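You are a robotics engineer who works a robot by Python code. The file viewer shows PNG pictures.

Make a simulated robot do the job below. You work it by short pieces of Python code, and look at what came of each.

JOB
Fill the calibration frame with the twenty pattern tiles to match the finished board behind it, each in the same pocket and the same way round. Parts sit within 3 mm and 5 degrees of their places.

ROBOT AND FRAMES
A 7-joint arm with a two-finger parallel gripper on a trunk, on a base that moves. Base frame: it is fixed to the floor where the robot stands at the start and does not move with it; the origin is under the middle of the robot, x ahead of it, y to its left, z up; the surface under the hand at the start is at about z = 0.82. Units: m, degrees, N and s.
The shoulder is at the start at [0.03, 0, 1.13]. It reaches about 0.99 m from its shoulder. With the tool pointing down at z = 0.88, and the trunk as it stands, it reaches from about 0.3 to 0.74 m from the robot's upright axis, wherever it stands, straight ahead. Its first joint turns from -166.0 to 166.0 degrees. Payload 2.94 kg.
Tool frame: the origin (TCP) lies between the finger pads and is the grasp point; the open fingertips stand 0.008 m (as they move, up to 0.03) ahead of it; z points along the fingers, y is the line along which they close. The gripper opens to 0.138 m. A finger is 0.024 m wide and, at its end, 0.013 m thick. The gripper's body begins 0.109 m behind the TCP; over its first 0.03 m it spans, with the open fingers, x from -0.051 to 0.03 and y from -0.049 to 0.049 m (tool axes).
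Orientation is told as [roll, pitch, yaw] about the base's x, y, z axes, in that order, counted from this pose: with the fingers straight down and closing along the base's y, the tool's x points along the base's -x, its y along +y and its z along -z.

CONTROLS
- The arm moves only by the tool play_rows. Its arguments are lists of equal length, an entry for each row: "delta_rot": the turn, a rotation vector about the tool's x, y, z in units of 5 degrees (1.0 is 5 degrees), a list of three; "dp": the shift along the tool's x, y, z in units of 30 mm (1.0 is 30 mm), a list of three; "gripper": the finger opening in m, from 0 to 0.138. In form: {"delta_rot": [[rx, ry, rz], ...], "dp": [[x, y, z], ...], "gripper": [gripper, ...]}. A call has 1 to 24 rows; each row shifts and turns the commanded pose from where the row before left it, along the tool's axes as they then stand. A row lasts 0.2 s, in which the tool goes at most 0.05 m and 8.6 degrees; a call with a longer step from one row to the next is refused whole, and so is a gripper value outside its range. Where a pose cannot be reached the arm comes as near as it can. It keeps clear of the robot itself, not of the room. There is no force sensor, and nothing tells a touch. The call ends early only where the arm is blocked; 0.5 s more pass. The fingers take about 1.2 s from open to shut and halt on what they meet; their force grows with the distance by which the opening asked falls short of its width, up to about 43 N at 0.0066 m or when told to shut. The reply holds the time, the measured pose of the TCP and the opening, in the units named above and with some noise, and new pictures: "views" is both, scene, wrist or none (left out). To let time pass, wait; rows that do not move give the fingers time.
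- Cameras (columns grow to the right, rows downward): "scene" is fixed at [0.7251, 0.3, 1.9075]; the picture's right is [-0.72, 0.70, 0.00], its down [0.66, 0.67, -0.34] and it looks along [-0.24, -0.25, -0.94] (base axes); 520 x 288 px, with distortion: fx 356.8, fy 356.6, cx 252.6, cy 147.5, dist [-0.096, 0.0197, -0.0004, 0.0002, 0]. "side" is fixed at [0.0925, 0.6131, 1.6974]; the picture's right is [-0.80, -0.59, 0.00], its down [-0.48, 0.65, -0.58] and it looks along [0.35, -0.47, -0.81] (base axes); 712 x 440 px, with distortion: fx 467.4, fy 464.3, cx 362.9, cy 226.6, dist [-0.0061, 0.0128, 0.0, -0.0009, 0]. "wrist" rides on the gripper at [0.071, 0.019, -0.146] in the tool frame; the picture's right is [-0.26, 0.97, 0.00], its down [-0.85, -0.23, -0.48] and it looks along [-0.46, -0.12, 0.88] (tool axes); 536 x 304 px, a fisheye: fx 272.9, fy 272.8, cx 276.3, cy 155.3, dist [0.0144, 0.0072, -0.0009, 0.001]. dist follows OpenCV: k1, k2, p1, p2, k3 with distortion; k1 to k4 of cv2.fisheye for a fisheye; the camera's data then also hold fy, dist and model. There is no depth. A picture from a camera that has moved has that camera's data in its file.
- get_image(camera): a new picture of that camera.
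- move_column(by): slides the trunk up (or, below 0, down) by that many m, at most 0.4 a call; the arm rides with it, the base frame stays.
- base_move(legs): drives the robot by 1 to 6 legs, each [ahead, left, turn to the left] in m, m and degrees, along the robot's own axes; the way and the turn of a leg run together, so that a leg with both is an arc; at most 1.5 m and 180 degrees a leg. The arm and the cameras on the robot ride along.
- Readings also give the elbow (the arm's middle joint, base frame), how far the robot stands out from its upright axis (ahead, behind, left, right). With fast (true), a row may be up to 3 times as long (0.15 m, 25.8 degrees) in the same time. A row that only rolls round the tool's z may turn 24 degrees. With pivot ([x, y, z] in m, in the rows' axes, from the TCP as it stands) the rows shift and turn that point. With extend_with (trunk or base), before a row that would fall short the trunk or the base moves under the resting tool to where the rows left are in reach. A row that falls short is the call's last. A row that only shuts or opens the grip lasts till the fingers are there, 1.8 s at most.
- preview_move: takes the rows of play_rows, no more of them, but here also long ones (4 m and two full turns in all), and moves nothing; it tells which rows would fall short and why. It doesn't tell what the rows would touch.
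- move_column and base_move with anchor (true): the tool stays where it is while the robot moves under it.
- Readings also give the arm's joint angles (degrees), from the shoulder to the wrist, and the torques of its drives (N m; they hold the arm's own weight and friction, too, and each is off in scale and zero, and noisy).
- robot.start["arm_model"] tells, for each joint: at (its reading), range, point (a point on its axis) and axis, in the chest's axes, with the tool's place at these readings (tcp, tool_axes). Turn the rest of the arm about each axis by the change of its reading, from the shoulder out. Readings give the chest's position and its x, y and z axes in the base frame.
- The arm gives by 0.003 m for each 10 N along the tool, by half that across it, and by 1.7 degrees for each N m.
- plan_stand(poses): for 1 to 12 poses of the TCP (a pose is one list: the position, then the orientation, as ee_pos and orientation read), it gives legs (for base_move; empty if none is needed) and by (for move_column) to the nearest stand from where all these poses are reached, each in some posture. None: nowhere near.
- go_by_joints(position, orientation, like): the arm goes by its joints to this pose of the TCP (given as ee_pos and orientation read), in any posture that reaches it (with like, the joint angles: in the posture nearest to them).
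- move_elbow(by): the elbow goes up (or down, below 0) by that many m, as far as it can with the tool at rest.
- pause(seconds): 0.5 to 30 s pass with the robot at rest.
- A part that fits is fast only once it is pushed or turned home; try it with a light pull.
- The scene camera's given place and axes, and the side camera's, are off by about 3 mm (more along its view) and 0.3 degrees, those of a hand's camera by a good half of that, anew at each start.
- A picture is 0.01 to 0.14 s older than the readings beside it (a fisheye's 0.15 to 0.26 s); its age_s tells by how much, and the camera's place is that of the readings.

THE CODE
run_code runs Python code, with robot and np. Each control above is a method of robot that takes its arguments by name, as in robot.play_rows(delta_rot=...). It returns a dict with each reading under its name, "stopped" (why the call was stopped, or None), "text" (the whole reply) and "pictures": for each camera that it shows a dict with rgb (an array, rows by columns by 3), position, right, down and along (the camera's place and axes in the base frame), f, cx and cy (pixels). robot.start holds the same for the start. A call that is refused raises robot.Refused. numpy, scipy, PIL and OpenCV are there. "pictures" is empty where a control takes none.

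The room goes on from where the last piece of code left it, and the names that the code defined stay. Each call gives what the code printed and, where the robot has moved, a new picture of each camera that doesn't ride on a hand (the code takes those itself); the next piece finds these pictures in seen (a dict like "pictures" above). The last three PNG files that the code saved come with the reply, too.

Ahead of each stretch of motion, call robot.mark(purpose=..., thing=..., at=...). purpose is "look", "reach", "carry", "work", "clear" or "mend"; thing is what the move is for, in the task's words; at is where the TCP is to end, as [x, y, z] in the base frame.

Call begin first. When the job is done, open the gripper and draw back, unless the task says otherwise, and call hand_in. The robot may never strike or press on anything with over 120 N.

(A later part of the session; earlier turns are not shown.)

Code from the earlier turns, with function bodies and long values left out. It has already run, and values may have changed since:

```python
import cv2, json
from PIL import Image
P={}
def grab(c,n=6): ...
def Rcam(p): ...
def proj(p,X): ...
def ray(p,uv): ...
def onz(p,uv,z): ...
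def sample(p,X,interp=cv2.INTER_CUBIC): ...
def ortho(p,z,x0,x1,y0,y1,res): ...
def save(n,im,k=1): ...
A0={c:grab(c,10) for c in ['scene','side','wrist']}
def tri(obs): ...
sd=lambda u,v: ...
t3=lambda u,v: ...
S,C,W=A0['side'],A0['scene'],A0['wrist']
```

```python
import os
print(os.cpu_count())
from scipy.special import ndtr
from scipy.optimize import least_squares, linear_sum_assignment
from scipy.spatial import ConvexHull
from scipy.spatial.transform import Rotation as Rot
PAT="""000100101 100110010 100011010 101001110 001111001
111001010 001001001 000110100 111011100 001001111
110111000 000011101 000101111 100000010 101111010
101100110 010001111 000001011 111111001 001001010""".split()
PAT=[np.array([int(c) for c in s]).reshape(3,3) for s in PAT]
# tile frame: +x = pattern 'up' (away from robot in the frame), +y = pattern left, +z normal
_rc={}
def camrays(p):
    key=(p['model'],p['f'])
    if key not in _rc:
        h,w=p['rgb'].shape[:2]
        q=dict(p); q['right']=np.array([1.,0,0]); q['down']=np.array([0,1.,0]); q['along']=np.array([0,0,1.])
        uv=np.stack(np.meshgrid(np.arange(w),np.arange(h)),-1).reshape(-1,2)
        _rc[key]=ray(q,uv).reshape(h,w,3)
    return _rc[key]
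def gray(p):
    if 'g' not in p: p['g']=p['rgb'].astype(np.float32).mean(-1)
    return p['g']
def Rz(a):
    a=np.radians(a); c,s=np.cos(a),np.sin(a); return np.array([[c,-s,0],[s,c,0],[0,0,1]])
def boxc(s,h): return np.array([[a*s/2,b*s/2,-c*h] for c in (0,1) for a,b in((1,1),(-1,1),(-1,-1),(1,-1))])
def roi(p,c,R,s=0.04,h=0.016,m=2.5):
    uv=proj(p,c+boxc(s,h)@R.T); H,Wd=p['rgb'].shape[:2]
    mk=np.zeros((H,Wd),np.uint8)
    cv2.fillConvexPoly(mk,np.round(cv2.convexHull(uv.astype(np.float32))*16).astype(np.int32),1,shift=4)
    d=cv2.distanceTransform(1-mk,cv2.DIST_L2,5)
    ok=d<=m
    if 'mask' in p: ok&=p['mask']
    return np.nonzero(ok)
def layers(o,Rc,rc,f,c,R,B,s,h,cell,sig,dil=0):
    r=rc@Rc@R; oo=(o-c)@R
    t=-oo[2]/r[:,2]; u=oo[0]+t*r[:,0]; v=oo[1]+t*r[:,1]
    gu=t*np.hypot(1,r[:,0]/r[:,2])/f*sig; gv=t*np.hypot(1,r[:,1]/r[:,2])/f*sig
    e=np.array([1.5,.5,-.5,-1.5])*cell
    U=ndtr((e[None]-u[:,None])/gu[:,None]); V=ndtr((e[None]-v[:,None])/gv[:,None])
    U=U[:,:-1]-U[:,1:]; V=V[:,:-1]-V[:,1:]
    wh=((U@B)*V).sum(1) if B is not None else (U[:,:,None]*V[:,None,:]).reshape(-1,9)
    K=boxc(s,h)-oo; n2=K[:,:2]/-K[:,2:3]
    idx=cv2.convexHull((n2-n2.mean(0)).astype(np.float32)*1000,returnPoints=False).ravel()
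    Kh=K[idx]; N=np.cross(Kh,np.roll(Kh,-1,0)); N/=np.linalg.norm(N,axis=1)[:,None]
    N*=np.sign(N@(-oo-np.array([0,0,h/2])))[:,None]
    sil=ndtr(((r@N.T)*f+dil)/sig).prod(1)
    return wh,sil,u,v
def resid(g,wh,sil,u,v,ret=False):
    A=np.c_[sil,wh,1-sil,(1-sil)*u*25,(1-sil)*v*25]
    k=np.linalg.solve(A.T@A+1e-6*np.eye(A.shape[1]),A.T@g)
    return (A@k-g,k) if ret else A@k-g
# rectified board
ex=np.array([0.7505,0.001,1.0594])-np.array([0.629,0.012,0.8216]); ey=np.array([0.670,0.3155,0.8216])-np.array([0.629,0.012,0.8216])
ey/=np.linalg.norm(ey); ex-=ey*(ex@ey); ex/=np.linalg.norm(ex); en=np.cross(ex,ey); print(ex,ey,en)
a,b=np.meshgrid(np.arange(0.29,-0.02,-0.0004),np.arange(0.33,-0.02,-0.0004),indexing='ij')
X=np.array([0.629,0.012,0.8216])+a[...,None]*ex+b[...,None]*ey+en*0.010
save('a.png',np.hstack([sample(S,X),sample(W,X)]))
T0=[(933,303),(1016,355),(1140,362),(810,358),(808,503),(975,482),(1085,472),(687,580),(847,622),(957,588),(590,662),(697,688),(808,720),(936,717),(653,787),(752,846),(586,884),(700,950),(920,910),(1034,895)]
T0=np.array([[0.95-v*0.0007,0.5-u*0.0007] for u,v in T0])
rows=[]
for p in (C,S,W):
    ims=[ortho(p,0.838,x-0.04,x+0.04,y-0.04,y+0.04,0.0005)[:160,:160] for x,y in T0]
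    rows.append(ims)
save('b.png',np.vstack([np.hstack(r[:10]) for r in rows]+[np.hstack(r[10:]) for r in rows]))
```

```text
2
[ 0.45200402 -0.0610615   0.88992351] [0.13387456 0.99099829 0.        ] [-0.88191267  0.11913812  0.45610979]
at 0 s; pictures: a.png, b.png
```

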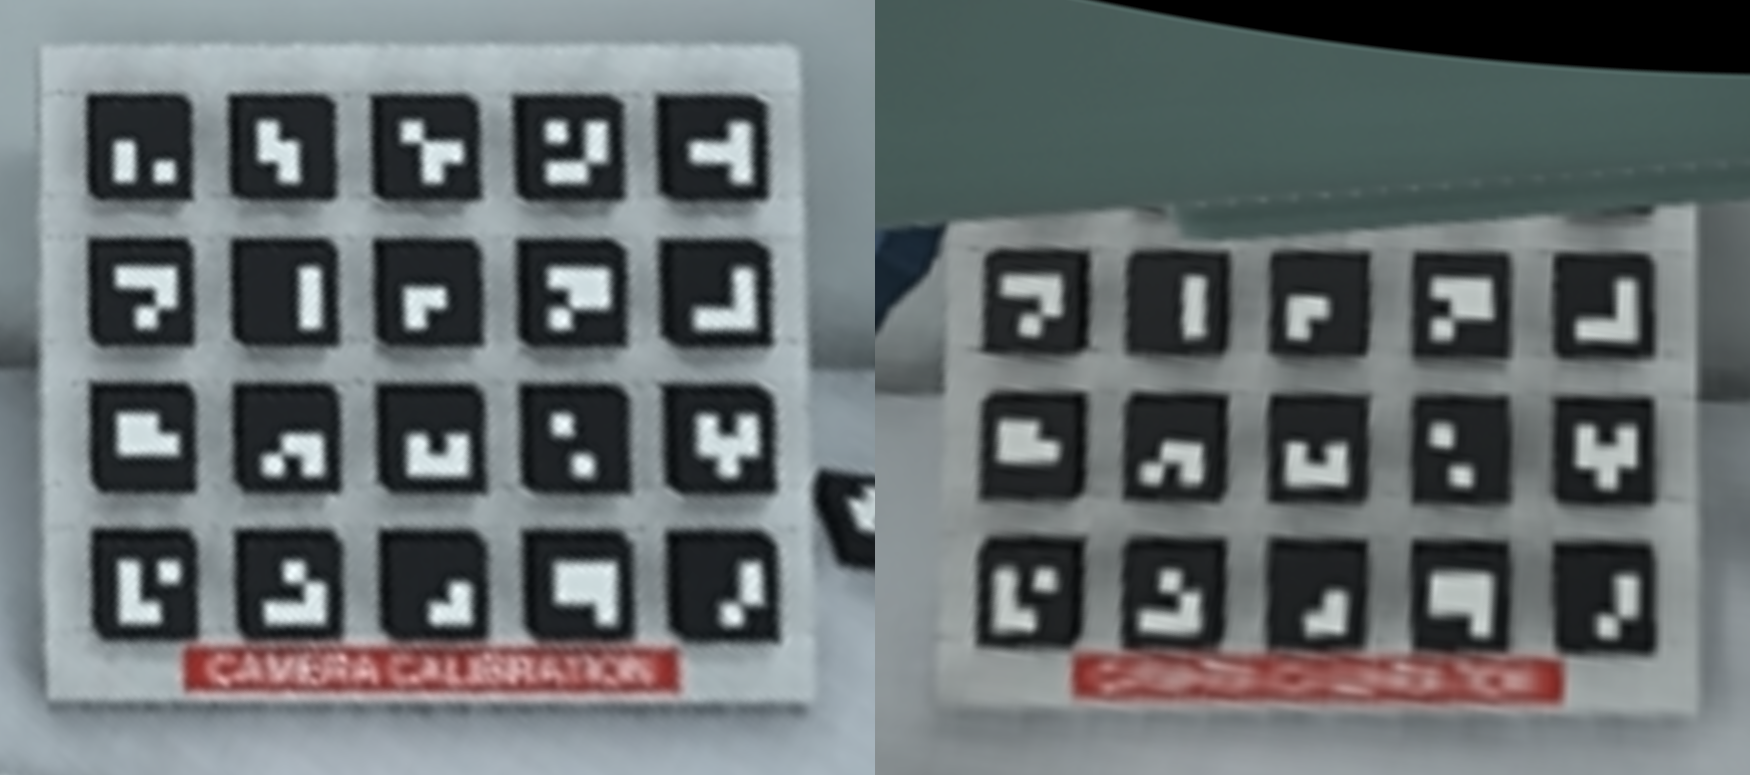

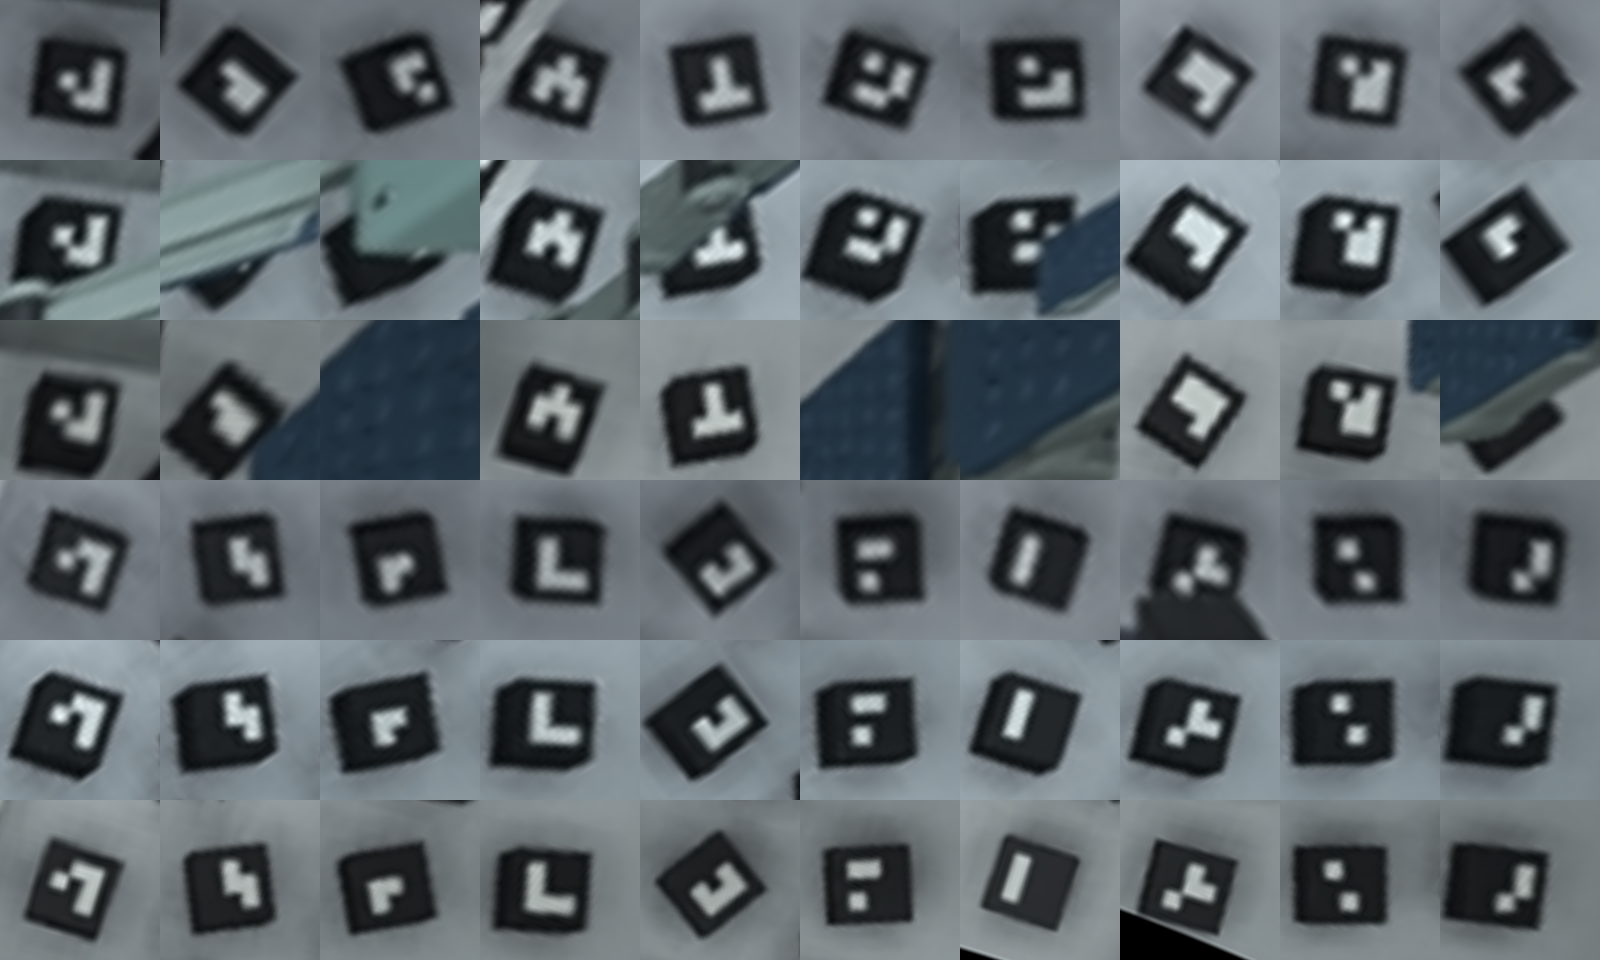

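```python
def fit_free(p,xy,z=0.838,h=0.016,sig=0.7):
    best=None; rc0=camrays(p); Rc=Rcam(p)
    ii=roi(p,np.r_[xy,z],np.eye(3),s=0.052,m=1); g=gray(p)[ii]; rc=rc0[ii]
    for a0 in (-30,0,30):
        f=lambda q:resid(g,*layers(p['position'],Rc,rc,p['f'],np.array([q[0]/1e3,q[1]/1e3,z]),Rz(q[2]),None,0.04,h,0.008,sig))
        r=least_squares(f,[xy[0]*1e3,xy[1]*1e3,a0],diff_step=1e-5,loss='soft_l1',f_scale=10)
        if best is None or r.cost<best.cost: best=r
    q=best.x
    e,k=resid(g,*layers(p['position'],Rc,rc,p['f'],np.array([q[0]/1e3,q[1]/1e3,z]),Rz(q[2]),None,0.04,h,0.008,sig),ret=True)
    return q,k[1:10].reshape(3,3),e.std()
TL={}
for i,xy in enumerate(T0):
    p=W if i==17 else C
    q,k,e=fit_free(p,xy)
    kn=k/np.sort(k.ravel())[-2]
    sc=sorted([(np.abs(np.rot90(PAT[j],m)-kn).sum(),j,m) for j in range(20) for m in range(4)])
    _,j,m=sc[0]
    yaw=(q[2]+90*m+180)%360-180
    print(i,q.round(1),'-> pocket',divmod(j,5),'yaw %.1f'%yaw,'score %.2f next %.2f'%(sc[0][0],sc[1][0]),'rms %.1f'%e)
    TL[j]=dict(i=i,x=q[0]/1e3,y=q[1]/1e3,yaw=yaw)
print(len(TL))
```

```text
0 [ 736.6 -155.1  -10.3] -> pocket (1, 0) yaw -100.3 score 0.42 next 2.22 rms 7.9
1 [ 701.1 -213.   -41. ] -> pocket (2, 0) yaw 139.0 score 0.55 next 2.22 rms 7.1
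2 [ 695.5 -300.4   20.7] -> pocket (2, 1) yaw 110.7 score 0.62 next 2.51 rms 6.1
3 [699.1 -68.   71.1] -> pocket (2, 4) yaw 161.1 score 0.83 next 2.39 rms 21.2
4 [596.9 -66.9  11. ] -> pocket (0, 4) yaw -79.0 score 0.45 next 2.39 rms 6.8
5 [ 611.6 -183.8  -20. ] -> pocket (0, 3) yaw -20.0 score 0.32 next 2.07 rms 9.4
6 [ 619.4 -261.9    3.6] -> pocket (3, 0) yaw 93.6 score 0.45 next 2.04 rms 6.9
7 [542.7  18.3 -34. ] -> pocket (3, 3) yaw -34.0 score 0.84 next 2.23 rms 11.0
8 [513.  -94.3  -7.9] -> pocket (1, 3) yaw -97.9 score 0.80 next 2.44 rms 8.2
9 [ 536.9 -171.7   35.7] -> pocket (3, 2) yaw -144.3 score 0.32 next 2.12 rms 7.8
10 [484.7  86.5 -18.1] -> pocket (3, 1) yaw 71.9 score 0.33 next 2.01 rms 6.3
11 [467.2  11.6   7.6] -> pocket (0, 1) yaw -172.4 score 0.41 next 1.94 rms 5.9
12 [444.8 -67.1  11.2] -> pocket (1, 2) yaw 11.2 score 0.36 next 2.32 rms 5.5
13 [ 446.4 -156.7   -2.9] -> pocket (1, 4) yaw -92.9 score 0.41 next 2.18 rms 6.6
14 [397.8  41.9  37.7] -> pocket (2, 2) yaw 37.7 score 0.52 next 1.99 rms 9.3
15 [355.9 -28.3   4. ] -> pocket (0, 0) yaw -86.0 score 0.34 next 2.21 rms 6.6
16 [329.3  89.5 -17.9] -> pocket (1, 1) yaw 162.1 score 0.28 next 2.16 rms 6.2
17 [281.1  14.5 -14.4] -> pocket (0, 2) yaw 75.6 score 0.16 next 2.11 rms 8.2
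18 [ 310.8 -146.     1.3] -> pocket (2, 3) yaw 1.3 score 0.24 next 2.18 rms 6.5
19 [ 321.4 -225.6   -6.4] -> pocket (3, 4) yaw -6.4 score 0.40 next 2.30 rms 6.0
20
at 0 s; pictures: none, as the robot has not moved
```

```python
vis={'scene':[j for j in TL if TL[j]['i'] not in (3,17)],
     'side':[j for j in TL if TL[j]['i'] not in (0,1,2,3,4,6)],
     'wrist':[j for j in TL if TL[j]['i'] not in (1,2,5,6,9)]}
def fit_tile(p,j,c0,yaw0,s=0.04,h=0.016,cell=0.008,sig=0.7,dil=0,m=2.5,it=2,R0=None):
    rc0=camrays(p); Rc=Rcam(p); q=np.array([c0[0]*1e3,c0[1]*1e3,yaw0]); z=c0[2]
    for k in range(it):
        ii=roi(p,np.r_[q[:2]/1e3,z],Rz(q[2]),s,h,m=m+(2 if k==0 and it>1 else 0)); g=gray(p)[ii]; rc=rc0[ii]
        f=lambda d:resid(g,*layers(p['position'],Rc,rc,p['f'],np.r_[(q[:2]+d[:2])/1e3,z],Rz(q[2]+d[2]),PAT[j],s,h,cell,sig,dil))
        r=least_squares(f,np.zeros(3),jac='3-point',x_scale=1,loss='soft_l1',f_scale=8,diff_step=None); q=q+r.x
    return q,r.fun.std(),ii
def fit_shape(p,items,z,x0=(40,16,8,0.7,0),free=(0,1,2,3,4)):
    rc0=camrays(p); Rc=Rcam(p); x0=np.array(x0,float); free=list(free)
    D=[]
    for j,c,yaw in items:
        q,e,ii=fit_tile(p,j,np.r_[c[:2],z],yaw,x0[0]/1e3,x0[1]/1e3,x0[2]/1e3,x0[3],x0[4]); D.append((j,q,gray(p)[ii],rc0[ii]))
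    def f(x):
        sh=x0.copy(); sh[free]=x[:len(free)]; out=[]
        for n,(j,q,g,rc) in enumerate(D):
            d=q+x[len(free)+3*n:len(free)+3*n+3]
            out.append(resid(g,*layers(p['position'],Rc,rc,p['f'],np.r_[d[:2]/1e3,z],Rz(d[2]),PAT[j],sh[0]/1e3,sh[1]/1e3,sh[2]/1e3,sh[3],sh[4])))
        return np.concatenate(out)
    r=least_squares(f,np.r_[x0[free],np.zeros(3*len(D))],loss='soft_l1',f_scale=8,max_nfev=15)
    sh=x0.copy(); sh[free]=r.x[:len(free)]
    return sh,r.fun.std(),{D[n][0]:D[n][1]+r.x[len(free)+3*n:len(free)+3*n+3] for n in range(len(D))}
M0={}
for c in vis:
    sh,e,q=fit_shape(A0[c],[(j,np.array([TL[j]['x'],TL[j]['y']]),TL[j]['yaw']) for j in vis[c]],0.838,free=(0,1,2,3))
    M0[c]=q; print(c,sh.round(2),e)
for j in sorted(TL): print(divmod(j,5),*[M0[c][j].round(1) if j in M0[c] else None for c in vis])
```

```text
scene [39.56 15.05  8.26  0.56  0.  ] 6.8025214601008965
side [38.73 15.63  8.2   0.52  0.  ] 7.35271626632399
wrist [39.2  14.51  8.1   0.67  0.  ] 6.970506558540264
(0, 0) [356.  -28.3 -86.2] [358.4 -24.7 -87.2] [355.6 -22.6 -87. ]
(0, 1) [ 467.3   11.8 -172.6] [ 469.8   15.  -172.9] [ 466.    15.9 -172.9]
(0, 2) None [282.8  12.5  75.4] [281.   14.7  75.6]
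(0, 3) [ 611.6 -183.8  -19.7] [ 614.2 -180.7  -19.4] None
(0, 4) [596.9 -66.8 -79.3] None [593.7 -63.  -80.5]
(1, 0) [ 736.6 -155.   -99.6] None [ 731.  -151.3  -99.3]
(1, 1) [329.2  89.3 162.1] [331.6  93.  161.6] [329.9  94.1 161.6]
(1, 2) [444.8 -67.2  11.5] [447.3 -63.8  10.5] [443.3 -61.9   9.8]
(1, 3) [513.  -94.1 -98.4] [515.4 -90.9 -99.6] [510.4 -89.1 -99.6]
(1, 4) [ 446.5 -156.8  -93.2] [ 448.9 -153.2  -94.2] [ 444.2 -150.5  -94.7]
(2, 0) [ 701.2 -212.9  139.4] None None
(2, 1) [ 695.5 -300.3  110.3] None None
(2, 2) [397.9  42.   37.6] [400.6  45.3  40. ] [397.8  46.4  38.7]
(2, 3) [ 310.9 -145.9    1.3] [ 3.135e+02 -1.418e+02  1.000e-01] [ 310.5 -138.3    1.7]
(2, 4) None None [695.1 -64.8 162.5]
(3, 0) [ 619.5 -261.8   93.3] None None
(3, 1) [484.6  86.7  71.5] [487.1  89.8  71.3] [483.8  90.   70.5]
(3, 2) [ 536.8 -171.7 -144.2] [ 539.4 -168.4 -141.5] None
(3, 3) [542.6  18.5 -34. ] [545.3  21.3 -34. ] [540.9  21.7 -34.2]
(3, 4) [ 321.4 -225.4   -6.5] [ 324.1 -221.2   -7.3] [ 320.2 -216.9   -9. ]
at 0 s; pictures: none, as the robot has not moved
```

```python
def corr(p,d):
    q=dict(p); R=Rcam(p); q['position']=p['position']+R.T@(np.asarray(d[:3])/1e3)
    R2=Rot.from_rotvec(np.radians(d[3:6])).as_matrix()@R
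    q['right'],q['down'],q['along']=R2; return q
VIEWS=[]
def addview(name,p,pts):
    VIEWS.append(dict(name=name,p={k:v for k,v in p.items() if k not in('rgb','g','mask')},obs={k:proj(p,X) for k,X in pts.items()}))
for c in vis: addview(c,A0[c],{('t',j):np.r_[q[:2]/1e3,0.838] for j,q in M0[c].items()})
def bundle(sv=(0.3,0.04),verbose=True):
    ids=sorted({k for v in VIEWS for k in v['obs']}); wv=[n for n,v in enumerate(VIEWS) if v['name']=='wrist']
    X0=[]
    for k in ids:
        v=[v for v in VIEWS if k in v['obs']][-1]; X0.append(onz(v['p'],v['obs'][k],0.836)[0][:2]*1e3)
    X0=np.array(X0); ix={k:n for n,k in enumerate(ids)}; typ=np.array([{'t':0,'p':1,'f':2}[k[0]] for k in ids])
    def unp(x):
        return dict(scene=x[0:6],side=x[6:12],wrist=x[12:18]),x[18:21],x[21:21+6*len(wv)].reshape(-1,6),X0+x[21+6*len(wv):].reshape(-1,2)
    def f(x,det=False):
        cc,zz,pv,XY=unp(x); X=np.c_[XY,836+zz[typ]]/1e3; out=[]; per=[]
        for n,v in enumerate(VIEWS):
            d=cc[v['name']]+(pv[wv.index(n)] if n in wv else 0)
            e=proj(corr(v['p'],d),X[[ix[k] for k in v['obs']]])-np.array(list(v['obs'].values()))
            out.append(e.ravel()/(0.15 if n in wv else 0.1)); per.append(round(float(e.std()),2))
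        if det: return per
        out+=[cc['scene']/[3,3,5,.3,.3,.3],cc['side']/[3,3,5,.3,.3,.3],cc['wrist']/[1.8,1.8,3,.18,.18,.18],zz/20,(pv/([sv[0]]*3+[sv[1]]*3)).ravel()]
        return np.concatenate(out)
    r=least_squares(f,np.zeros(21+6*len(wv)+X0.size),loss='soft_l1',f_scale=2.5)
    cc,zz,pv,XY=unp(r.x); sd_=np.sqrt(np.diag(np.linalg.inv(r.jac.T@r.jac)))
    if verbose:
        for c in cc: print(c,cc[c].round(2))
        print('wrist sd',sd_[12:18].round(2),'z',(836+zz).round(2),sd_[18:21].round(2),'px',f(r.x,True))
    return cc,(836+zz)/1e3,pv,{k:XY[n]/1e3 for k,n in ix.items()}
CC,ZZ,PV,XY=bundle()
for j in sorted(TL):
    TL[j]['x'],TL[j]['y']=XY[('t',j)]; TL[j]['yaw']=float(np.mean([M0[c][j][2] for c in M0 if j in M0[c]]))
Cc,Sc,Wc=corr(C,CC['scene']),corr(S,CC['side']),corr(W,CC['wrist'])
for n,o in [('far right',[(Sc,sd(722,636)),(Wc,t3(863,403)),(Cc,t3(757,573))]),('near left',[(Sc,sd(440,1288)),(Wc,t3(1377,92)),(Cc,t3(1122,745))]),('near right',[(Sc,sd(979,967)),(Cc,t3(980,476))]),('far left',[(Sc,sd(222,888)),(Cc,t3(890,858))]),('table corner',[(Sc,sd(1638,432)),(Wc,t3(106,145)),(Cc,t3(690,92))]),('BR',[(Sc,sd(733,483)),(Wc,t3(741,530))]),('TR',[(Sc,sd(552,86)),(Cc,t3(480,575))])]:
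    print(n,*[np.round(a,4) for a in tri(o)])
def frameview(p,fp,z,res=0.0004,rng=(0.15,0.18)):
    a,b=np.meshgrid(np.arange(rng[0],-rng[0],-res),np.arange(rng[1],-rng[1],-res),indexing='ij')
    X=np.stack([a,b,0*a],-1)@Rz(fp[2]).T+np.r_[fp[:2],z]; return sample(p,X)
FP=np.array([0.4865,0.306,-20.2])
save('a.png',(np.hstack([frameview(Sc,FP,0.831),frameview(Wc,FP,0.831)])-90)*2)
save('b.png',np.vstack([cv2.resize(C['rgb'][60:200,40:200],None,fx=6,fy=6,interpolation=cv2.INTER_CUBIC),cv2.resize(W['rgb'][190:304,50:210],None,fx=6,fy=6,interpolation=cv2.INTER_CUBIC)])*1.5)
```

```text
scene [-0.54 -0.44  1.23  0.18 -0.1  -0.22]
side [-1.43  1.59  0.73  0.07 -0.19 -0.1 ]
wrist [-0.37  0.18 -1.37  0.   -0.05  0.24]
wrist sd [1.64 1.56 2.45 0.11 0.14 0.14] z [833.77 836.   836.  ] [ 4.03 20.   20.  ] px [0.02, 0.01, 0.03]
far right [0.5506 0.1197 0.8309] [0.0013 0.0006 0.0009]
near left [0.4159 0.4982 0.8301] [0.0008 0.001  0.0011]
near right [0.3078 0.2104 0.8291] [0.001 0.001]
far left [0.6565 0.4083 0.8317] [0.0012 0.0012]
table corner [ 0.1848 -0.3744  0.8162] [0.0008 0.003  0.0026]
BR [0.6282 0.0116 0.8197] [0.001 0.001]
TR [ 7.5020e-01 -3.0000e-04  1.0544e+00] [0.0008 0.0008]
at 0 s; pictures: a.png, b.png
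```

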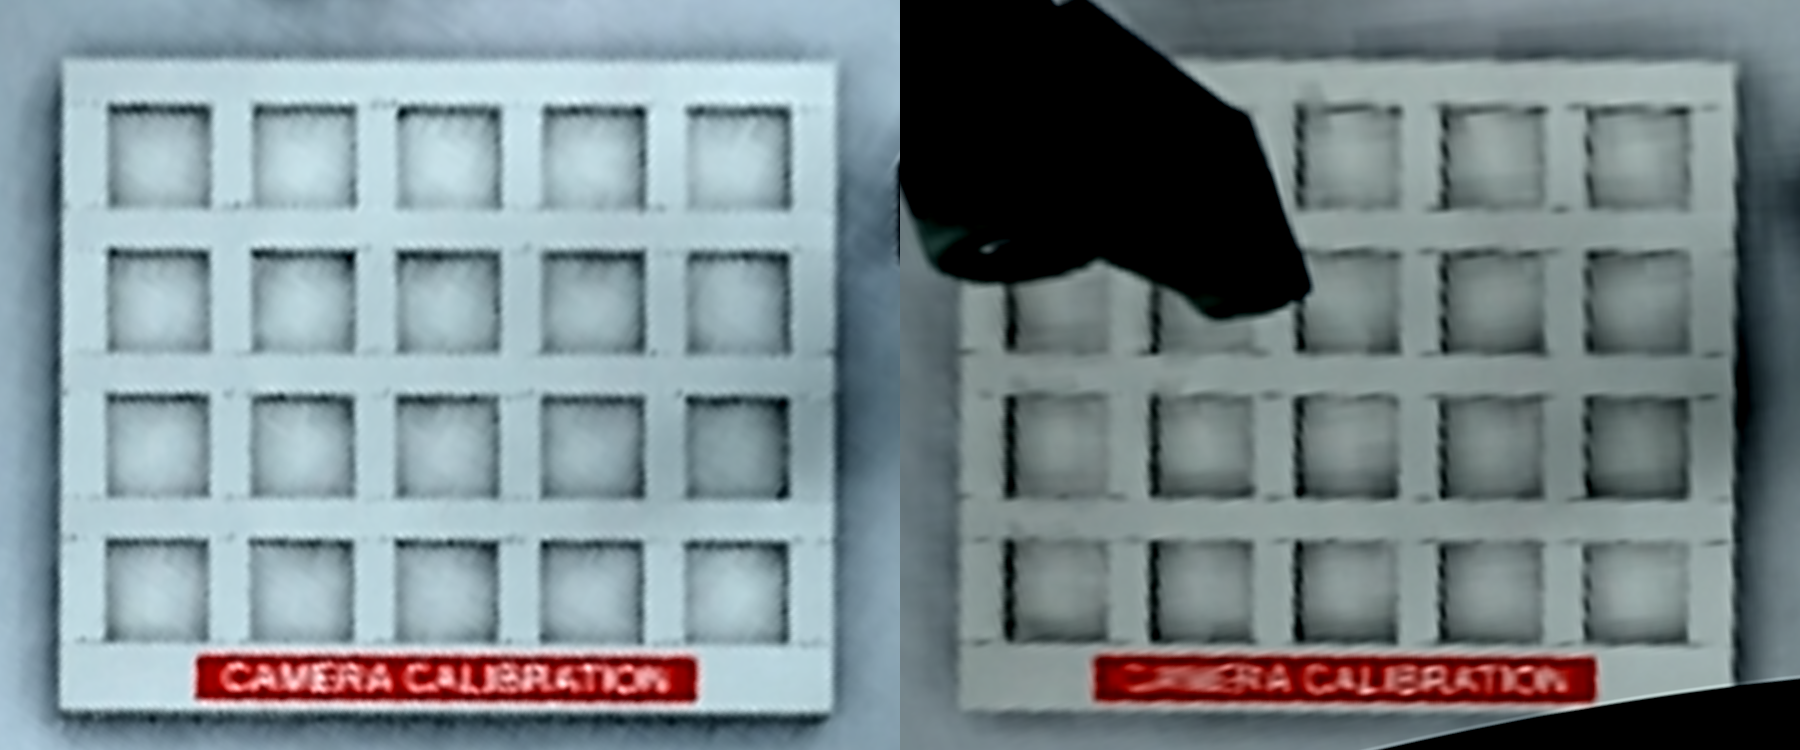

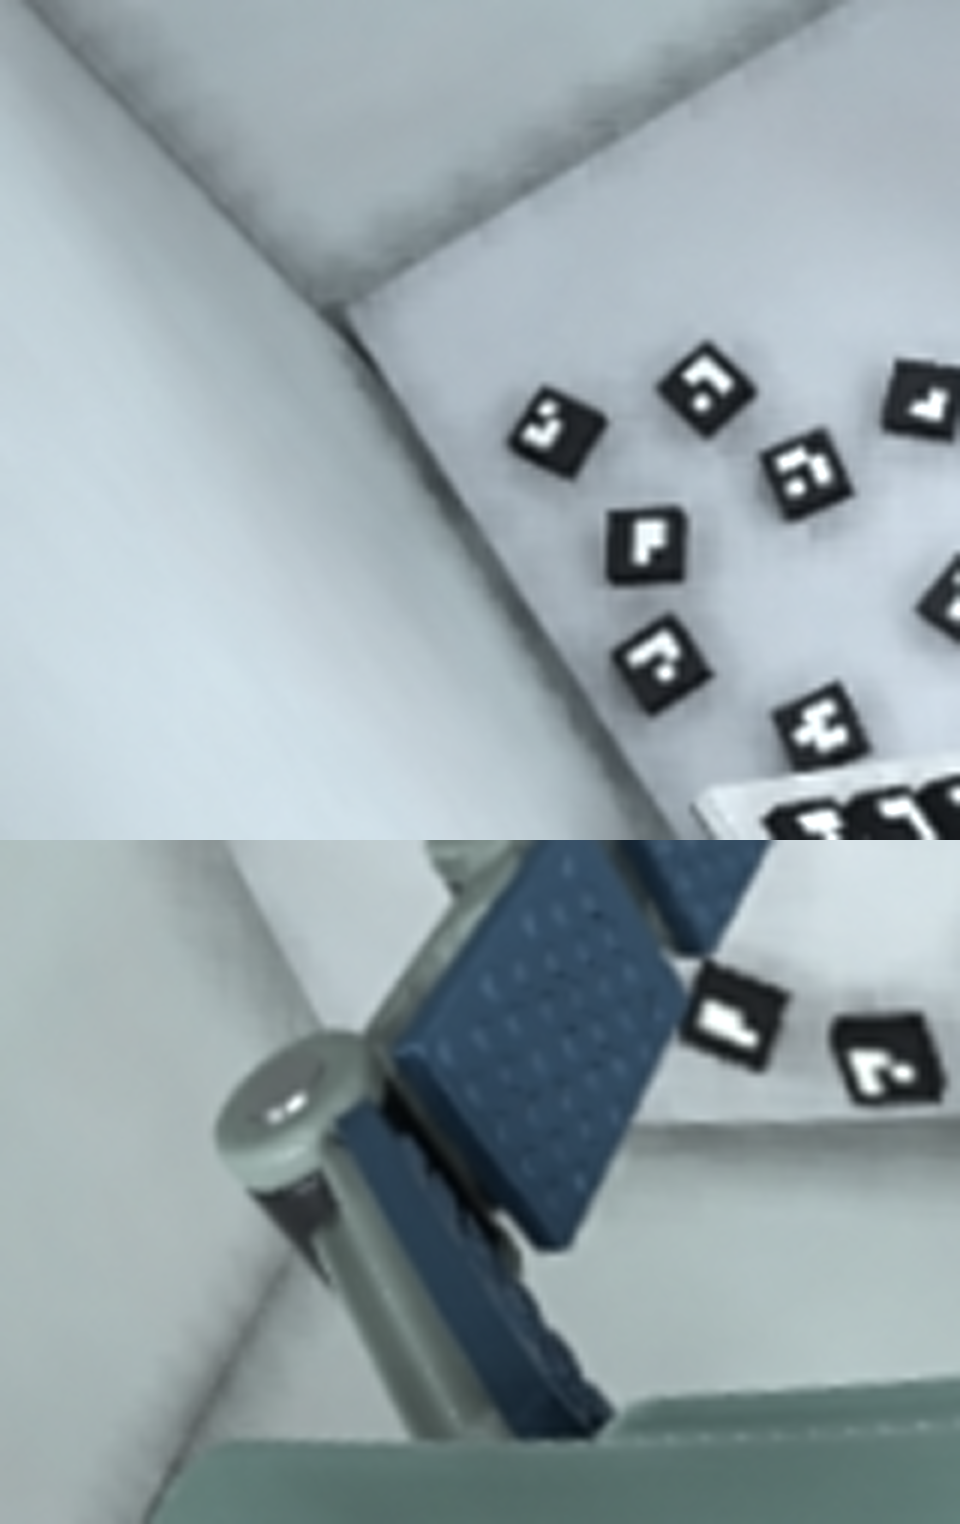

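```python
c6=lambda u,v,o:((u+.5)/6-.5+o[0],(v+.5)/6-.5+o[1])
def azl(p,uvs):
    r=ray(p,uvs)[:,:2]; r/=np.linalg.norm(r,axis=1)[:,None]; print(np.degrees(np.arctan2(r[:,1],r[:,0]))); return p['position'][:2],r.mean(0)
o1,d1=azl(Cc,[c6(20,0,(40,60)),c6(170,155,(40,60)),c6(300,288,(40,60))]); o2,d2=azl(Wc,[c6(150,680,(50,190)),c6(215,535,(50,190)),c6(290,432,(50,190))])
t=np.linalg.solve(np.c_[d1,-d2],o2-o1); print('wall corner',o1+t[0]*d1)
print('table far corner',onz(Cc,c6(345,318,(40,60)),0.819),'far edge',onz(Cc,c6(670,838,(40,60)),0.819),onz(Wc,c6(900,282,(50,190)),0.819),onz(Sc,[(5,319)],0.819))
R0=np.diag([-1.,1,-1])
def Rtool(yaw,lean=0): return Rz(yaw)@Rot.from_euler('y',-lean,degrees=True).as_matrix()@R0   # lean>0: fingers point away from the camera side
def Rof(o): return Rot.from_euler('xyz',o,degrees=True).as_matrix()@R0
print(Rtool(0,10)[:,2])
def rows_from(p,R,way):
    dr=[];dp=[]
    for q,Q in way:
        dp.append((R.T@(q-p)/0.03).tolist()); dr.append((Rot.from_matrix(R.T@Q).as_rotvec(degrees=True)/5).tolist()); p,R=q,Q
    return dr,dp
p0=np.array(robot.start['ee_pos']); Rs=Rof(robot.start['orientation'])
def prev(pos,yaw,lean=0):
    way=[(np.r_[pos[:2],0.92],Rtool(yaw,lean)),(np.array(pos),Rtool(yaw,lean))]
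    dr,dp=rows_from(p0,Rs,way)
    r=robot.preview_move(delta_rot=dr,dp=dp,gripper=[0.06]*2); return r
for j,yaw,lean in [(2,-14.5,0),(2,75.5,0),(13,1,0),(5,-9.5,0),(5,-9.5,10),(11,20,0),(11,20,10),(10,-41,0)]:
    r=prev([TL[j]['x'],TL[j]['y'],0.855],yaw,lean); print(divmod(j,5),yaw,lean,r['text'])
print(r.keys())
print(prev([0.607,0.383,0.86],-20)['text'])
```

```text
[-88.1037218  -88.22827324 -88.37216686]
[-56.93768604 -57.33331361 -56.82040176]
wall corner [ 0.7488037 -0.4764727]
table far corner [[ 0.73926423 -0.44704794  0.819     ]] far edge [[ 0.79286828 -0.08102795  0.819     ]] [[ 0.7782645  -0.16971969  0.819     ]] [[0.90629004 0.71976791 0.819     ]]
[ 0.17364818  0.         -0.98480775]
(0, 2) -14.5 0 would fall short: row 1, 2 (row 1: joint 4 at its end (1 is at the shoulder); short by 0.012 m and 1.0 degrees; the last pose is in reach with the trunk moved by -0.1 m; with extend_with the robot looks for a place from which the rows are in reach)
(0, 2) 75.5 0 would fall short: row 1, 2 (row 1: joint 4 at its end (1 is at the shoulder); short by 0.013 m and 3.0 degrees; the last pose is in reach with the trunk moved by -0.1 m; with extend_with the robot looks for a place from which the rows are in reach)
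(2, 3) 1 0 every row is in reach
(1, 0) -9.5 0 would fall short: row 1, 2 (row 1: the arm is stretched; short by 0.015 m and 0.0 degrees; no clear posture reaches the last pose from here; it does with the base 0.1 m ahead and 0.0 to the left; it does with the tool turned by [-2.0, -15.0, 0.0] degrees about the base axes; with extend_with the robot looks for a place from which the rows are in reach)
(1, 0) -9.5 10 every row is in reach
(2, 1) 20 0 would fall short: row 1, 2 (row 1: the arm is stretched; short by 0.023 m and 1.0 degrees; no clear posture reaches the last pose from here; it does with the base 0.1 m ahead and 0.0 to the left; it does with the tool turned by [-6.0, -14.0, 0.0] degrees about the base axes; with extend_with the robot looks for a place from which the rows are in reach)
(2, 1) 20 10 every row is in reach
(2, 0) -41 0 every row is in reach
dict_keys(['stopped', 'text', 'every row is in reach', 'pictures'])
every row is in reach
at 0 s; pictures: scene, side
```

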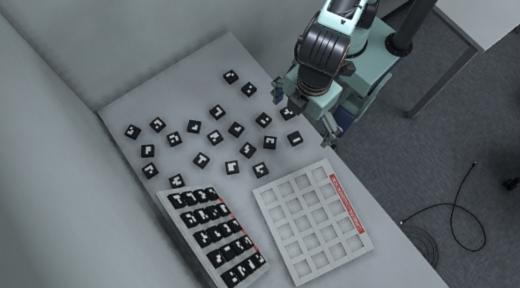

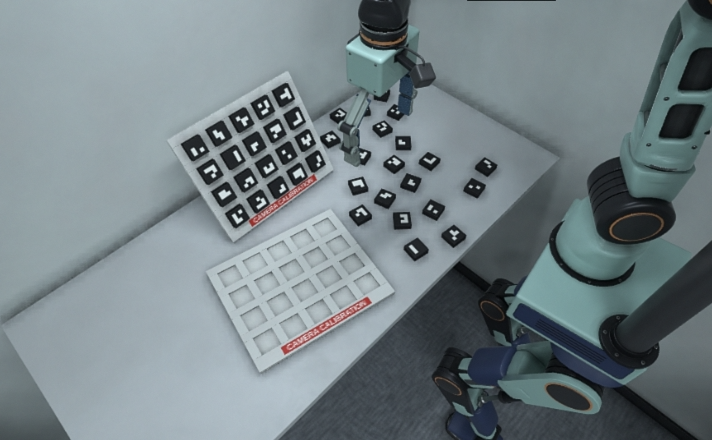

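```python
wrap=lambda a:(a+180)%360-180
FP=np.array([0.4868,0.3065,-20.3]); PITCH=0.058
def pocket(j,fp=None):
    fp=FP if fp is None else fp
    r,c=divmod(j,5); return fp[:2]+(Rz(fp[2])@np.array([(1.5-r)*PITCH,(2-c)*PITCH,0]))[:2]
def boxpts(x,y,z,n=4): return np.stack(np.meshgrid(np.linspace(*x,n),np.linspace(*y,n),np.linspace(*z,n)),-1).reshape(-1,3)
HAND=np.vstack([boxpts((-.021,.021),(-.042,.042),(0,.038)),boxpts((-.02,.02),(-.06,.06),(-.109,-.005)),boxpts((-.051,.03),(-.05,.05),(-.2,-.109),5),
  boxpts((.05,.1),(-.003,.045),(-.185,-.13)),np.array([[.052*np.cos(a),.052*np.sin(a),z] for a in np.arange(0,6.28,.4) for z in(-.2,-.24,-.28,-.32)])])
BO=np.array([0.628,0.012,0.82]); Bh=np.cross(ey,[0,0,1.])
def clearance(p,R):
    X=p+HAND@R.T; d=X-BO
    e=np.c_[d@en-0.012,-(d@ey),d@ey-0.31,X[:,2]-1.062]
    db=np.where((e>0).any(1),np.linalg.norm(np.maximum(e,0),axis=1),e.max(1))
    w=X[:,:2]-np.array([0.749,-0.476])
    return db.min(),min((-w@np.array([0.990,-0.139])).min(),(w@np.array([0.139,0.990])).min())
SH=np.array([0.03,0,1.129])
def wristinfo(p,R):
    w=p-R[:,2]*0.272-SH; return np.linalg.norm(w),np.degrees(np.arctan2(w[1],w[0]))
def fingergap(j,yaw,others,g=0.056):
    F=np.vstack([boxpts((-.012,.012),(s*g/2,s*(g/2+.016)),(0,0),5) for s in(1,-1)])@Rz(yaw).T+np.r_[TL[j]['x'],TL[j]['y'],0]
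    m=1
    for k in others:
        q=np.abs((F-np.r_[TL[k]['x'],TL[k]['y'],0])@Rz(TL[k]['yaw']))[:,:2]-0.02
        m=min(m,np.linalg.norm(np.maximum(q,0),axis=1).min())
    return m
OPT={}
for j in range(20):
    OPT[j]=[]
    d=wrap(TL[j]['yaw']-FP[2])
    for k in(-1,0,1,2):
        for dd in ([d] if abs(d)<165 else [d,d-360*np.sign(d)]):
            yq=FP[2]+90*k; yp=yq+dd
            for lean in(0,5,-5,8,-8,10,-10):
                pp=np.r_[TL[j]['x'],TL[j]['y'],0.855]; pq=np.r_[pocket(j),0.86]; Rp,Rq=Rtool(yp,lean),Rtool(yq,lean)
                ws=[wristinfo(pp+[0,0,h],Rp) for h in(0,.04)]; wq=[wristinfo(pq+[0,0,h],Rq) for h in(0,.04)]
                cl=min(*clearance(pp,Rp),*clearance(pq,Rq),*clearance(pp+[0,0,.04],Rp))
                if all(0.275<w[0]<0.703 for w in ws+wq) and abs(ws[0][1]-yp)<150 and abs(wq[0][1]-yq)<150 and cl>0.015:
                    OPT[j].append(dict(k=k,yp=yp,yq=yq,lean=lean,cl=cl,fg=fingergap(j,yp,[o for o in range(20) if o!=j]))); break
    print(divmod(j,5),np.round([TL[j]['x'],TL[j]['y']],3),[(o['k'],round(o['yp']),o['lean'],round(o['cl']*1e3),round(o['fg']*1e3)) for o in OPT[j]])
def nbs(j,k):
    r,c=divmod(j,5); L=[(r,c-1),(r,c+1)] if k%2==0 else [(r-1,c),(r+1,c)]
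    return [a*5+b for a,b in L if 0<=a<4 and 0<=b<5]
def cost(seq,ch,start=(0.0,np.array([0.41,0.136])),done=()):
    y,p=start; tot=0; pl=set(done)
    for n,j in enumerate(seq):
        o=OPT[j][ch[j]]; t=np.array([TL[j]['x'],TL[j]['y']])
        tot+=abs(o['yp']-y)/15+np.hypot(*(t-p))/0.045+abs(o['yp']-o['yq'])/15+abs(o['lean'])*0.5+abs(o['yq']-20)/100
        tot+=[0,1.5,8][sum(q in pl for q in nbs(j,o['k']))]
        if n<3 and not done: tot+=(20 if o['lean'] else 0)+(np.hypot(*(t-[0.45,0.1]))*40)
        pl.add(j); y,p=o['yq'],pocket(j)
    return tot
import random
best=None
for rep in range(3):
    seq=list(range(20)); random.shuffle(seq); ch={j:0 for j in seq}; c=cost(seq,ch)
    N=15000
    for it in range(N):
        T=3*(0.02)**(it/N); s2=seq[:]; c2=dict(ch); u=random.random()
        if u<0.75:
            j=s2.pop(random.randrange(20)); s2.insert(random.randrange(20),j)
            if u<0.4: c2[j]=random.randrange(len(OPT[j]))
        elif u<0.85:
            a,b=sorted(random.sample(range(21),2)); blk=s2[a:b]; del s2[a:b]; q=random.randrange(len(s2)+1); s2[q:q]=blk
        else: j=random.randrange(20); c2[j]=random.randrange(len(OPT[j]))
        cn=cost(s2,c2)
        if cn<c or random.random()<np.exp((c-cn)/T): seq,ch,c=s2,c2,cn
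    print(c)
    if best is None or c<best[0]: best=(c,seq,ch)
_,SEQ,CH=best; pl=set()
for j in SEQ:
    o=OPT[j][CH[j]]; print(divmod(j,5),round(o['yp']),round(o['yq']),o['lean'],'nb',sum(q in pl for q in nbs(j,o['k'])),round(o['cl']*1e3)); pl.add(j)
```

```text
(0, 0) [ 0.356 -0.026] [(0, -87, 0, 42, 17), (1, 3, 0, 33, 22), (2, 93, 0, 42, 17)]
(0, 1) [0.467 0.014] [(1, -83, 0, 24, 4), (2, 7, 0, 42, 10)]
(0, 2) [0.28  0.012] [(-1, -14, -8, 33, 27)]
(0, 3) [ 0.611 -0.182] [(-1, -110, 0, 44, 3), (0, -20, 0, 58, 13), (1, 70, 0, 44, 3)]
(0, 4) [ 0.597 -0.065] [(0, -80, 0, 43, 18), (1, 10, 0, 29, 33), (2, 100, 0, 43, 18)]
(1, 0) [ 0.737 -0.154] [(1, -9, 8, 20, 3)]
(1, 1) [0.329 0.092] [(-1, 72, 0, 75, 17), (0, 162, 0, 94, 27), (1, -108, 0, 75, 17), (2, -18, 0, 94, 27)]
(1, 2) [ 0.445 -0.065] [(-1, -79, 0, 83, 6), (0, 11, 0, 97, 11), (1, 101, 0, 83, 6)]
(1, 3) [ 0.513 -0.092] [(0, -99, 0, 106, 3), (1, -9, 0, 94, 17), (2, 81, 0, 106, 3)]
(1, 4) [ 0.446 -0.155] [(0, -94, 0, 119, 19), (1, -4, 0, 105, 23), (2, 86, 0, 119, 19)]
(2, 0) [ 0.701 -0.212] []
(2, 1) [ 0.695 -0.299] [(0, 110, -10, 16, 26)]
(2, 2) [0.398 0.045] [(-1, -51, 0, 133, 12), (0, 39, 0, 147, 12), (1, 129, 0, 133, 12)]
(2, 3) [ 0.311 -0.143] [(-1, -89, 0, 144, 49), (0, 1, 0, 159, 13), (1, 91, 0, 144, 49)]
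(2, 4) [ 0.7   -0.067] [(-1, 73, 5, 24, 36)]
(3, 0) [ 0.619 -0.261] [(0, 93, 0, 88, 18)]
(3, 1) [0.485 0.089] [(0, 71, 0, 82, 21), (1, 161, -5, 94, 7)]
(3, 2) [ 0.537 -0.17 ] [(0, -143, 0, 134, 14), (1, -53, 0, 142, 21), (2, 37, 0, 159, 14)]
(3, 3) [0.543 0.02 ] [(-1, -124, 0, 21, 15), (0, -34, 0, 29, 20), (1, 56, 0, 21, 15), (2, 146, 0, 29, 20)]
(3, 4) [ 0.321 -0.223] [(-1, -98, 0, 139, 43), (0, -8, 0, 131, 14), (1, 82, 0, 91, 43)]
Traceback (most recent call last):
  File "code9", line 56, in <module>
    seq=list(range(20)); random.shuffle(seq); ch={j:0 for j in seq}; c=cost(seq,ch)
                                                                       ~~~~^^^^^^^^
  File "code9", line 47, in cost
    o=OPT[j][ch[j]]; t=np.array([TL[j]['x'],TL[j]['y']])
      ~~~~~~^^^^^^^
IndexError: list index out of range
at 0 s; pictures: none, as the robot has not moved
```

```python
def options(j):
    out=[]; d=wrap(TL[j]['yaw']-FP[2])
    for k in(-1,0,1,2):
        for dd in ([d] if abs(d)<150 else [d,d-360*np.sign(d)]):
            yq=FP[2]+90*k; yp=yq+dd
            for lean in(0,5,-5,8,-8,10,-10):
                pp=np.r_[TL[j]['x'],TL[j]['y'],0.855]; pq=np.r_[pocket(j),0.86]; Rp,Rq=Rtool(yp,lean),Rtool(yq,lean)
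                ws=[wristinfo(pp+[0,0,h],Rp) for h in(0,.04)]; wq=[wristinfo(pq+[0,0,h],Rq) for h in(0,.04)]
                cl=min(*clearance(pp,Rp),*clearance(pq,Rq),*clearance(pp+[0,0,.04],Rp))
                if all(0.275<w[0]<0.703 for w in ws+wq) and abs(ws[0][1]-yp)<157 and abs(wq[0][1]-yq)<157 and cl>0.018:
                    out.append(dict(k=k,yp=yp,yq=yq,lean=lean,cl=cl,fg=fingergap(j,yp,[o for o in range(20) if o!=j]))); break
    return out
for j in range(20):
    OPT[j]=[o for o in options(j) if o['fg']>0.005 or j==5]
    print(divmod(j,5),[(o['k'],round(o['yp']),o['lean'],round(o['cl']*1e3),round(o['fg']*1e3)) for o in OPT[j]])
def anneal(js,N=15000,reps=4,**kw):
  best=None; n=len(js)
  for rep in range(reps):
    seq=list(js); random.shuffle(seq); ch={j:0 for j in seq}; c=cost(seq,ch,**kw)
    for it in range(N):
        T=3*(0.02)**(it/N); s2=seq[:]; c2=dict(ch); u=random.random()
        if u<0.75:
            j=s2.pop(random.randrange(n)); s2.insert(random.randrange(n),j)
            if u<0.4: c2[j]=random.randrange(len(OPT[j]))
        elif u<0.85:
            a,b=sorted(random.sample(range(n+1),2)); blk=s2[a:b]; del s2[a:b]; q=random.randrange(len(s2)+1); s2[q:q]=blk
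        else: j=random.choice(js); c2[j]=random.randrange(len(OPT[j]))
        cn=cost(s2,c2,**kw)+(6 if 5 in s2 and 10 in s2 and s2.index(5)<s2.index(10) else 0)
        if cn<c or random.random()<np.exp((c-cn)/T): seq,ch,c=s2,c2,cn
    print(c)
    if best is None or c<best[0]: best=(c,seq,ch)
  return best
_,SEQ,CH=anneal(list(range(20))); pl=set()
for j in SEQ:
    o=OPT[j][CH[j]]; print(j,divmod(j,5),round(o['yp']),round(o['yq']),o['lean'],'nb',sum(q in pl for q in nbs(j,o['k'])),round(o['cl']*1e3)); pl.add(j)
```

```text
(0, 0) [(0, -87, 0, 42, 17), (1, 3, 0, 33, 22), (2, 93, 0, 42, 17)]
(0, 1) [(2, 7, 0, 42, 10)]
(0, 2) [(-1, -14, -8, 33, 27)]
(0, 3) [(0, -20, 0, 58, 13)]
(0, 4) [(0, -80, 0, 43, 18), (1, 10, 0, 29, 33), (2, 100, 0, 43, 18)]
(1, 0) [(1, -9, 8, 20, 3)]
(1, 1) [(-1, 72, 0, 75, 17), (0, 162, 0, 94, 27), (1, -108, 0, 75, 17), (2, -18, 0, 94, 27)]
(1, 2) [(-1, -79, 0, 83, 6), (0, 11, 0, 97, 11), (1, 101, 0, 83, 6)]
(1, 3) [(1, -9, 0, 94, 17)]
(1, 4) [(0, -94, 0, 119, 19), (1, -4, 0, 105, 23), (2, 86, 0, 119, 19)]
(2, 0) [(-1, 49, 5, 20, 29)]
(2, 1) [(-1, 20, 10, 27, 18)]
(2, 2) [(-1, -51, 0, 133, 12), (0, 39, 0, 147, 12), (1, 129, 0, 133, 12)]
(2, 3) [(-1, -89, 0, 144, 49), (0, 1, 0, 159, 13), (1, 91, 0, 144, 49)]
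(2, 4) [(-1, 73, 5, 24, 36)]
(3, 0) [(-1, 3, -5, 80, 8), (0, 93, 0, 88, 18)]
(3, 1) [(-1, -19, 0, 96, 7), (0, 71, 0, 82, 21), (1, 161, 0, 96, 7)]
(3, 2) [(0, -143, 0, 134, 14), (1, -53, 0, 142, 21), (2, 37, 0, 159, 14)]
(3, 3) [(-1, -124, 0, 21, 15), (0, -34, 0, 29, 20), (1, 56, 0, 21, 15), (2, 146, 0, 29, 20)]
(3, 4) [(-1, -98, 0, 139, 43), (0, -8, 0, 131, 14), (1, 82, 0, 91, 43)]
383.4089026048948
386.1438715503311
381.369618855045
379.9860365179515
12 (2, 2) 39 -20 0 nb 0 147
1 (0, 1) 7 160 0 nb 0 42
18 (3, 3) 146 160 0 nb 0 29
6 (1, 1) 162 -20 0 nb 0 94
10 (2, 0) 49 -110 5 nb 0 20
9 (1, 4) -94 -20 0 nb 0 119
7 (1, 2) 11 -20 0 nb 1 97
8 (1, 3) -9 70 0 nb 0 94
15 (3, 0) 93 -20 0 nb 0 88
13 (2, 3) 1 -20 0 nb 1 159
3 (0, 3) -20 -20 0 nb 0 58
5 (1, 0) -9 70 8 nb 1 20
14 (2, 4) 73 -110 5 nb 1 24
0 (0, 0) -87 -20 0 nb 1 42
11 (2, 1) 20 -110 10 nb 1 27
17 (3, 2) -143 -20 0 nb 1 134
19 (3, 4) -8 -20 0 nb 1 131
2 (0, 2) -14 -110 -8 nb 1 33
4 (0, 4) -80 -20 0 nb 1 43
16 (3, 1) -19 -110 0 nb 1 96
at 0 s; pictures: none, as the robot has not moved
```

```python
from scipy.spatial.transform import Slerp
from math import comb
ST=dict(p=np.array([0.4103,0.1358,1.163]),R=Rtool(0),yaw=0.0,lean=0.0,g=0.138); LOG=[]
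def bez(P,n=400):
    P=np.array(P,float); t=np.linspace(0,1,n)[:,None]; k=len(P)-1
    return sum(comb(k,i)*t**i*(1-t)**(k-i)*P[i] for i in range(k+1))
sst=lambda x:(lambda y:y*y*(3-2*y))(np.clip(x,0,1))
def timed(X,yaw,lean,vmax=0.044,wmax=8.2,r0=(0.3,0.65),r1=(0.65,0.3),slow=None):
    dp=np.linalg.norm(np.diff(X,axis=0),axis=1); dw=np.hypot(np.diff(yaw),np.diff(lean))
    v=vmax if slow is None else np.minimum(vmax,slow[1:])
    s=np.r_[0,np.cumsum(np.maximum(dp/v,dw/wmax))+1e-12*np.arange(len(dp))]
    n=max(0,int(np.ceil(s[-1]-sum(r0)-sum(r1)))); w=np.array(list(r0)+[1]*n+list(r1)); u=np.cumsum(w)/w.sum()*s[-1]
    I=lambda a:np.interp(u,s,a)
    return [(np.array(p),y,l) for p,y,l in zip(np.stack([I(X[:,i]) for i in range(3)],-1),I(yaw),I(lean))]
def play(way,grip,**kw):
    W_=[(p,Rtool(y,l)) for p,y,l in way]; dr,dp=rows_from(ST['p'],ST['R'],W_)
    if np.isscalar(grip): grip=[grip]*len(way)
    r=robot.play_rows(delta_rot=dr,dp=dp,gripper=[float(g) for g in grip],**kw)
    ST.update(p=way[-1][0].copy(),R=W_[-1][1],yaw=way[-1][1],lean=way[-1][2],g=grip[-1])
    e=(np.array(r['ee_pos'])-ST['p'])*1e3; er=Rot.from_matrix(Rof(r['orientation'])@ST['R'].T).as_rotvec(degrees=True)
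    LOG.append((dict(ST),{k:v for k,v in r.items() if k!='pictures'})); ST['r']=r
    print('t %.1f n %d'%(r['clock'],len(way)),'pos',r['ee_pos'],'err mm',e.round(1),'deg',er.round(2),'gap',r['finger_gap'],'J7',r['joint angles'][6],'STOPPED '+str(r['stopped']) if r['stopped'] else '')
    return r
j=12; o=OPT[j][CH[j]]
tgt=np.r_[TL[j]['x'],TL[j]['y'],0.895]
X=bez([ST['p'],ST['p']+[0,-0.04,-0.08],tgt+[0,0,0.1],tgt]); u=np.linspace(0,1,len(X))
way=timed(X,o['yp']*sst(u/0.85),0*u)
robot.mark(purpose='reach',thing='pattern tile for row 3, column 3',at=[*map(float,tgt[:2]),0.856])
r=play(way,0.056,views='wrist'); print(r['text'])
w1=r['pictures']['wrist']; w2=grab('wrist',4)
for w in(w1,w2): print({k:v for k,v in w.items() if k in('position','right','along','age_s')})
save('a.png',w2['rgb'],3); save('b.png',128+3*(w2['rgb']-w1['rgb']),2)
```

```text
t 2.4 n 10 pos [0.3985, 0.0464, 0.8959] err mm [0.2 1.9 0.9] deg [0.3  0.11 0.1 ] gap 0.055 J7 -38.6 
clock: 2.4
ee_pos: [0.3985, 0.0464, 0.8959]
orientation: [0.3, -0.1, 38.9]
finger_gap: 0.055
joint angles: [-15.4, 21.9, -9.5, 127.9, 7.4, 30.7, -38.6]
joint torques: [0.76, -12.54, -0.33, -4.14, 0.16, -0.09, -0.05]
elbow: [0.1888, 0.0361, 1.4487]
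joints allow a turn about the tool's z of: [260.0, -200.0]
trunk travel left (down, up): [-0.35, 0.104]
robot x, y, heading: [0.0026, 0.0011, -0.2]
stands out: [0.452, 0.283, 0.283, 0.283]
chest position: [-0.0005, -0.0, 1.1291]
chest axes: [[1.0, 0.0, -0.0002], [0.0, 1.0, 0.0], [0.0002, 0.0, 1.0]]
{'position': array([0.3321, 0.015 , 1.04  ]), 'right': array([-0.4032,  0.9151,  0.0047]), 'along': array([ 0.4341,  0.1958, -0.8793]), 'age_s': 0.228}
{'position': array([0.3321, 0.015 , 1.04  ]), 'right': array([-0.4032,  0.9151,  0.0047]), 'along': array([ 0.4341,  0.1958, -0.8793]), 'age_s': 0.228}
at 2 s; pictures: scene, side, a.png, b.png
```

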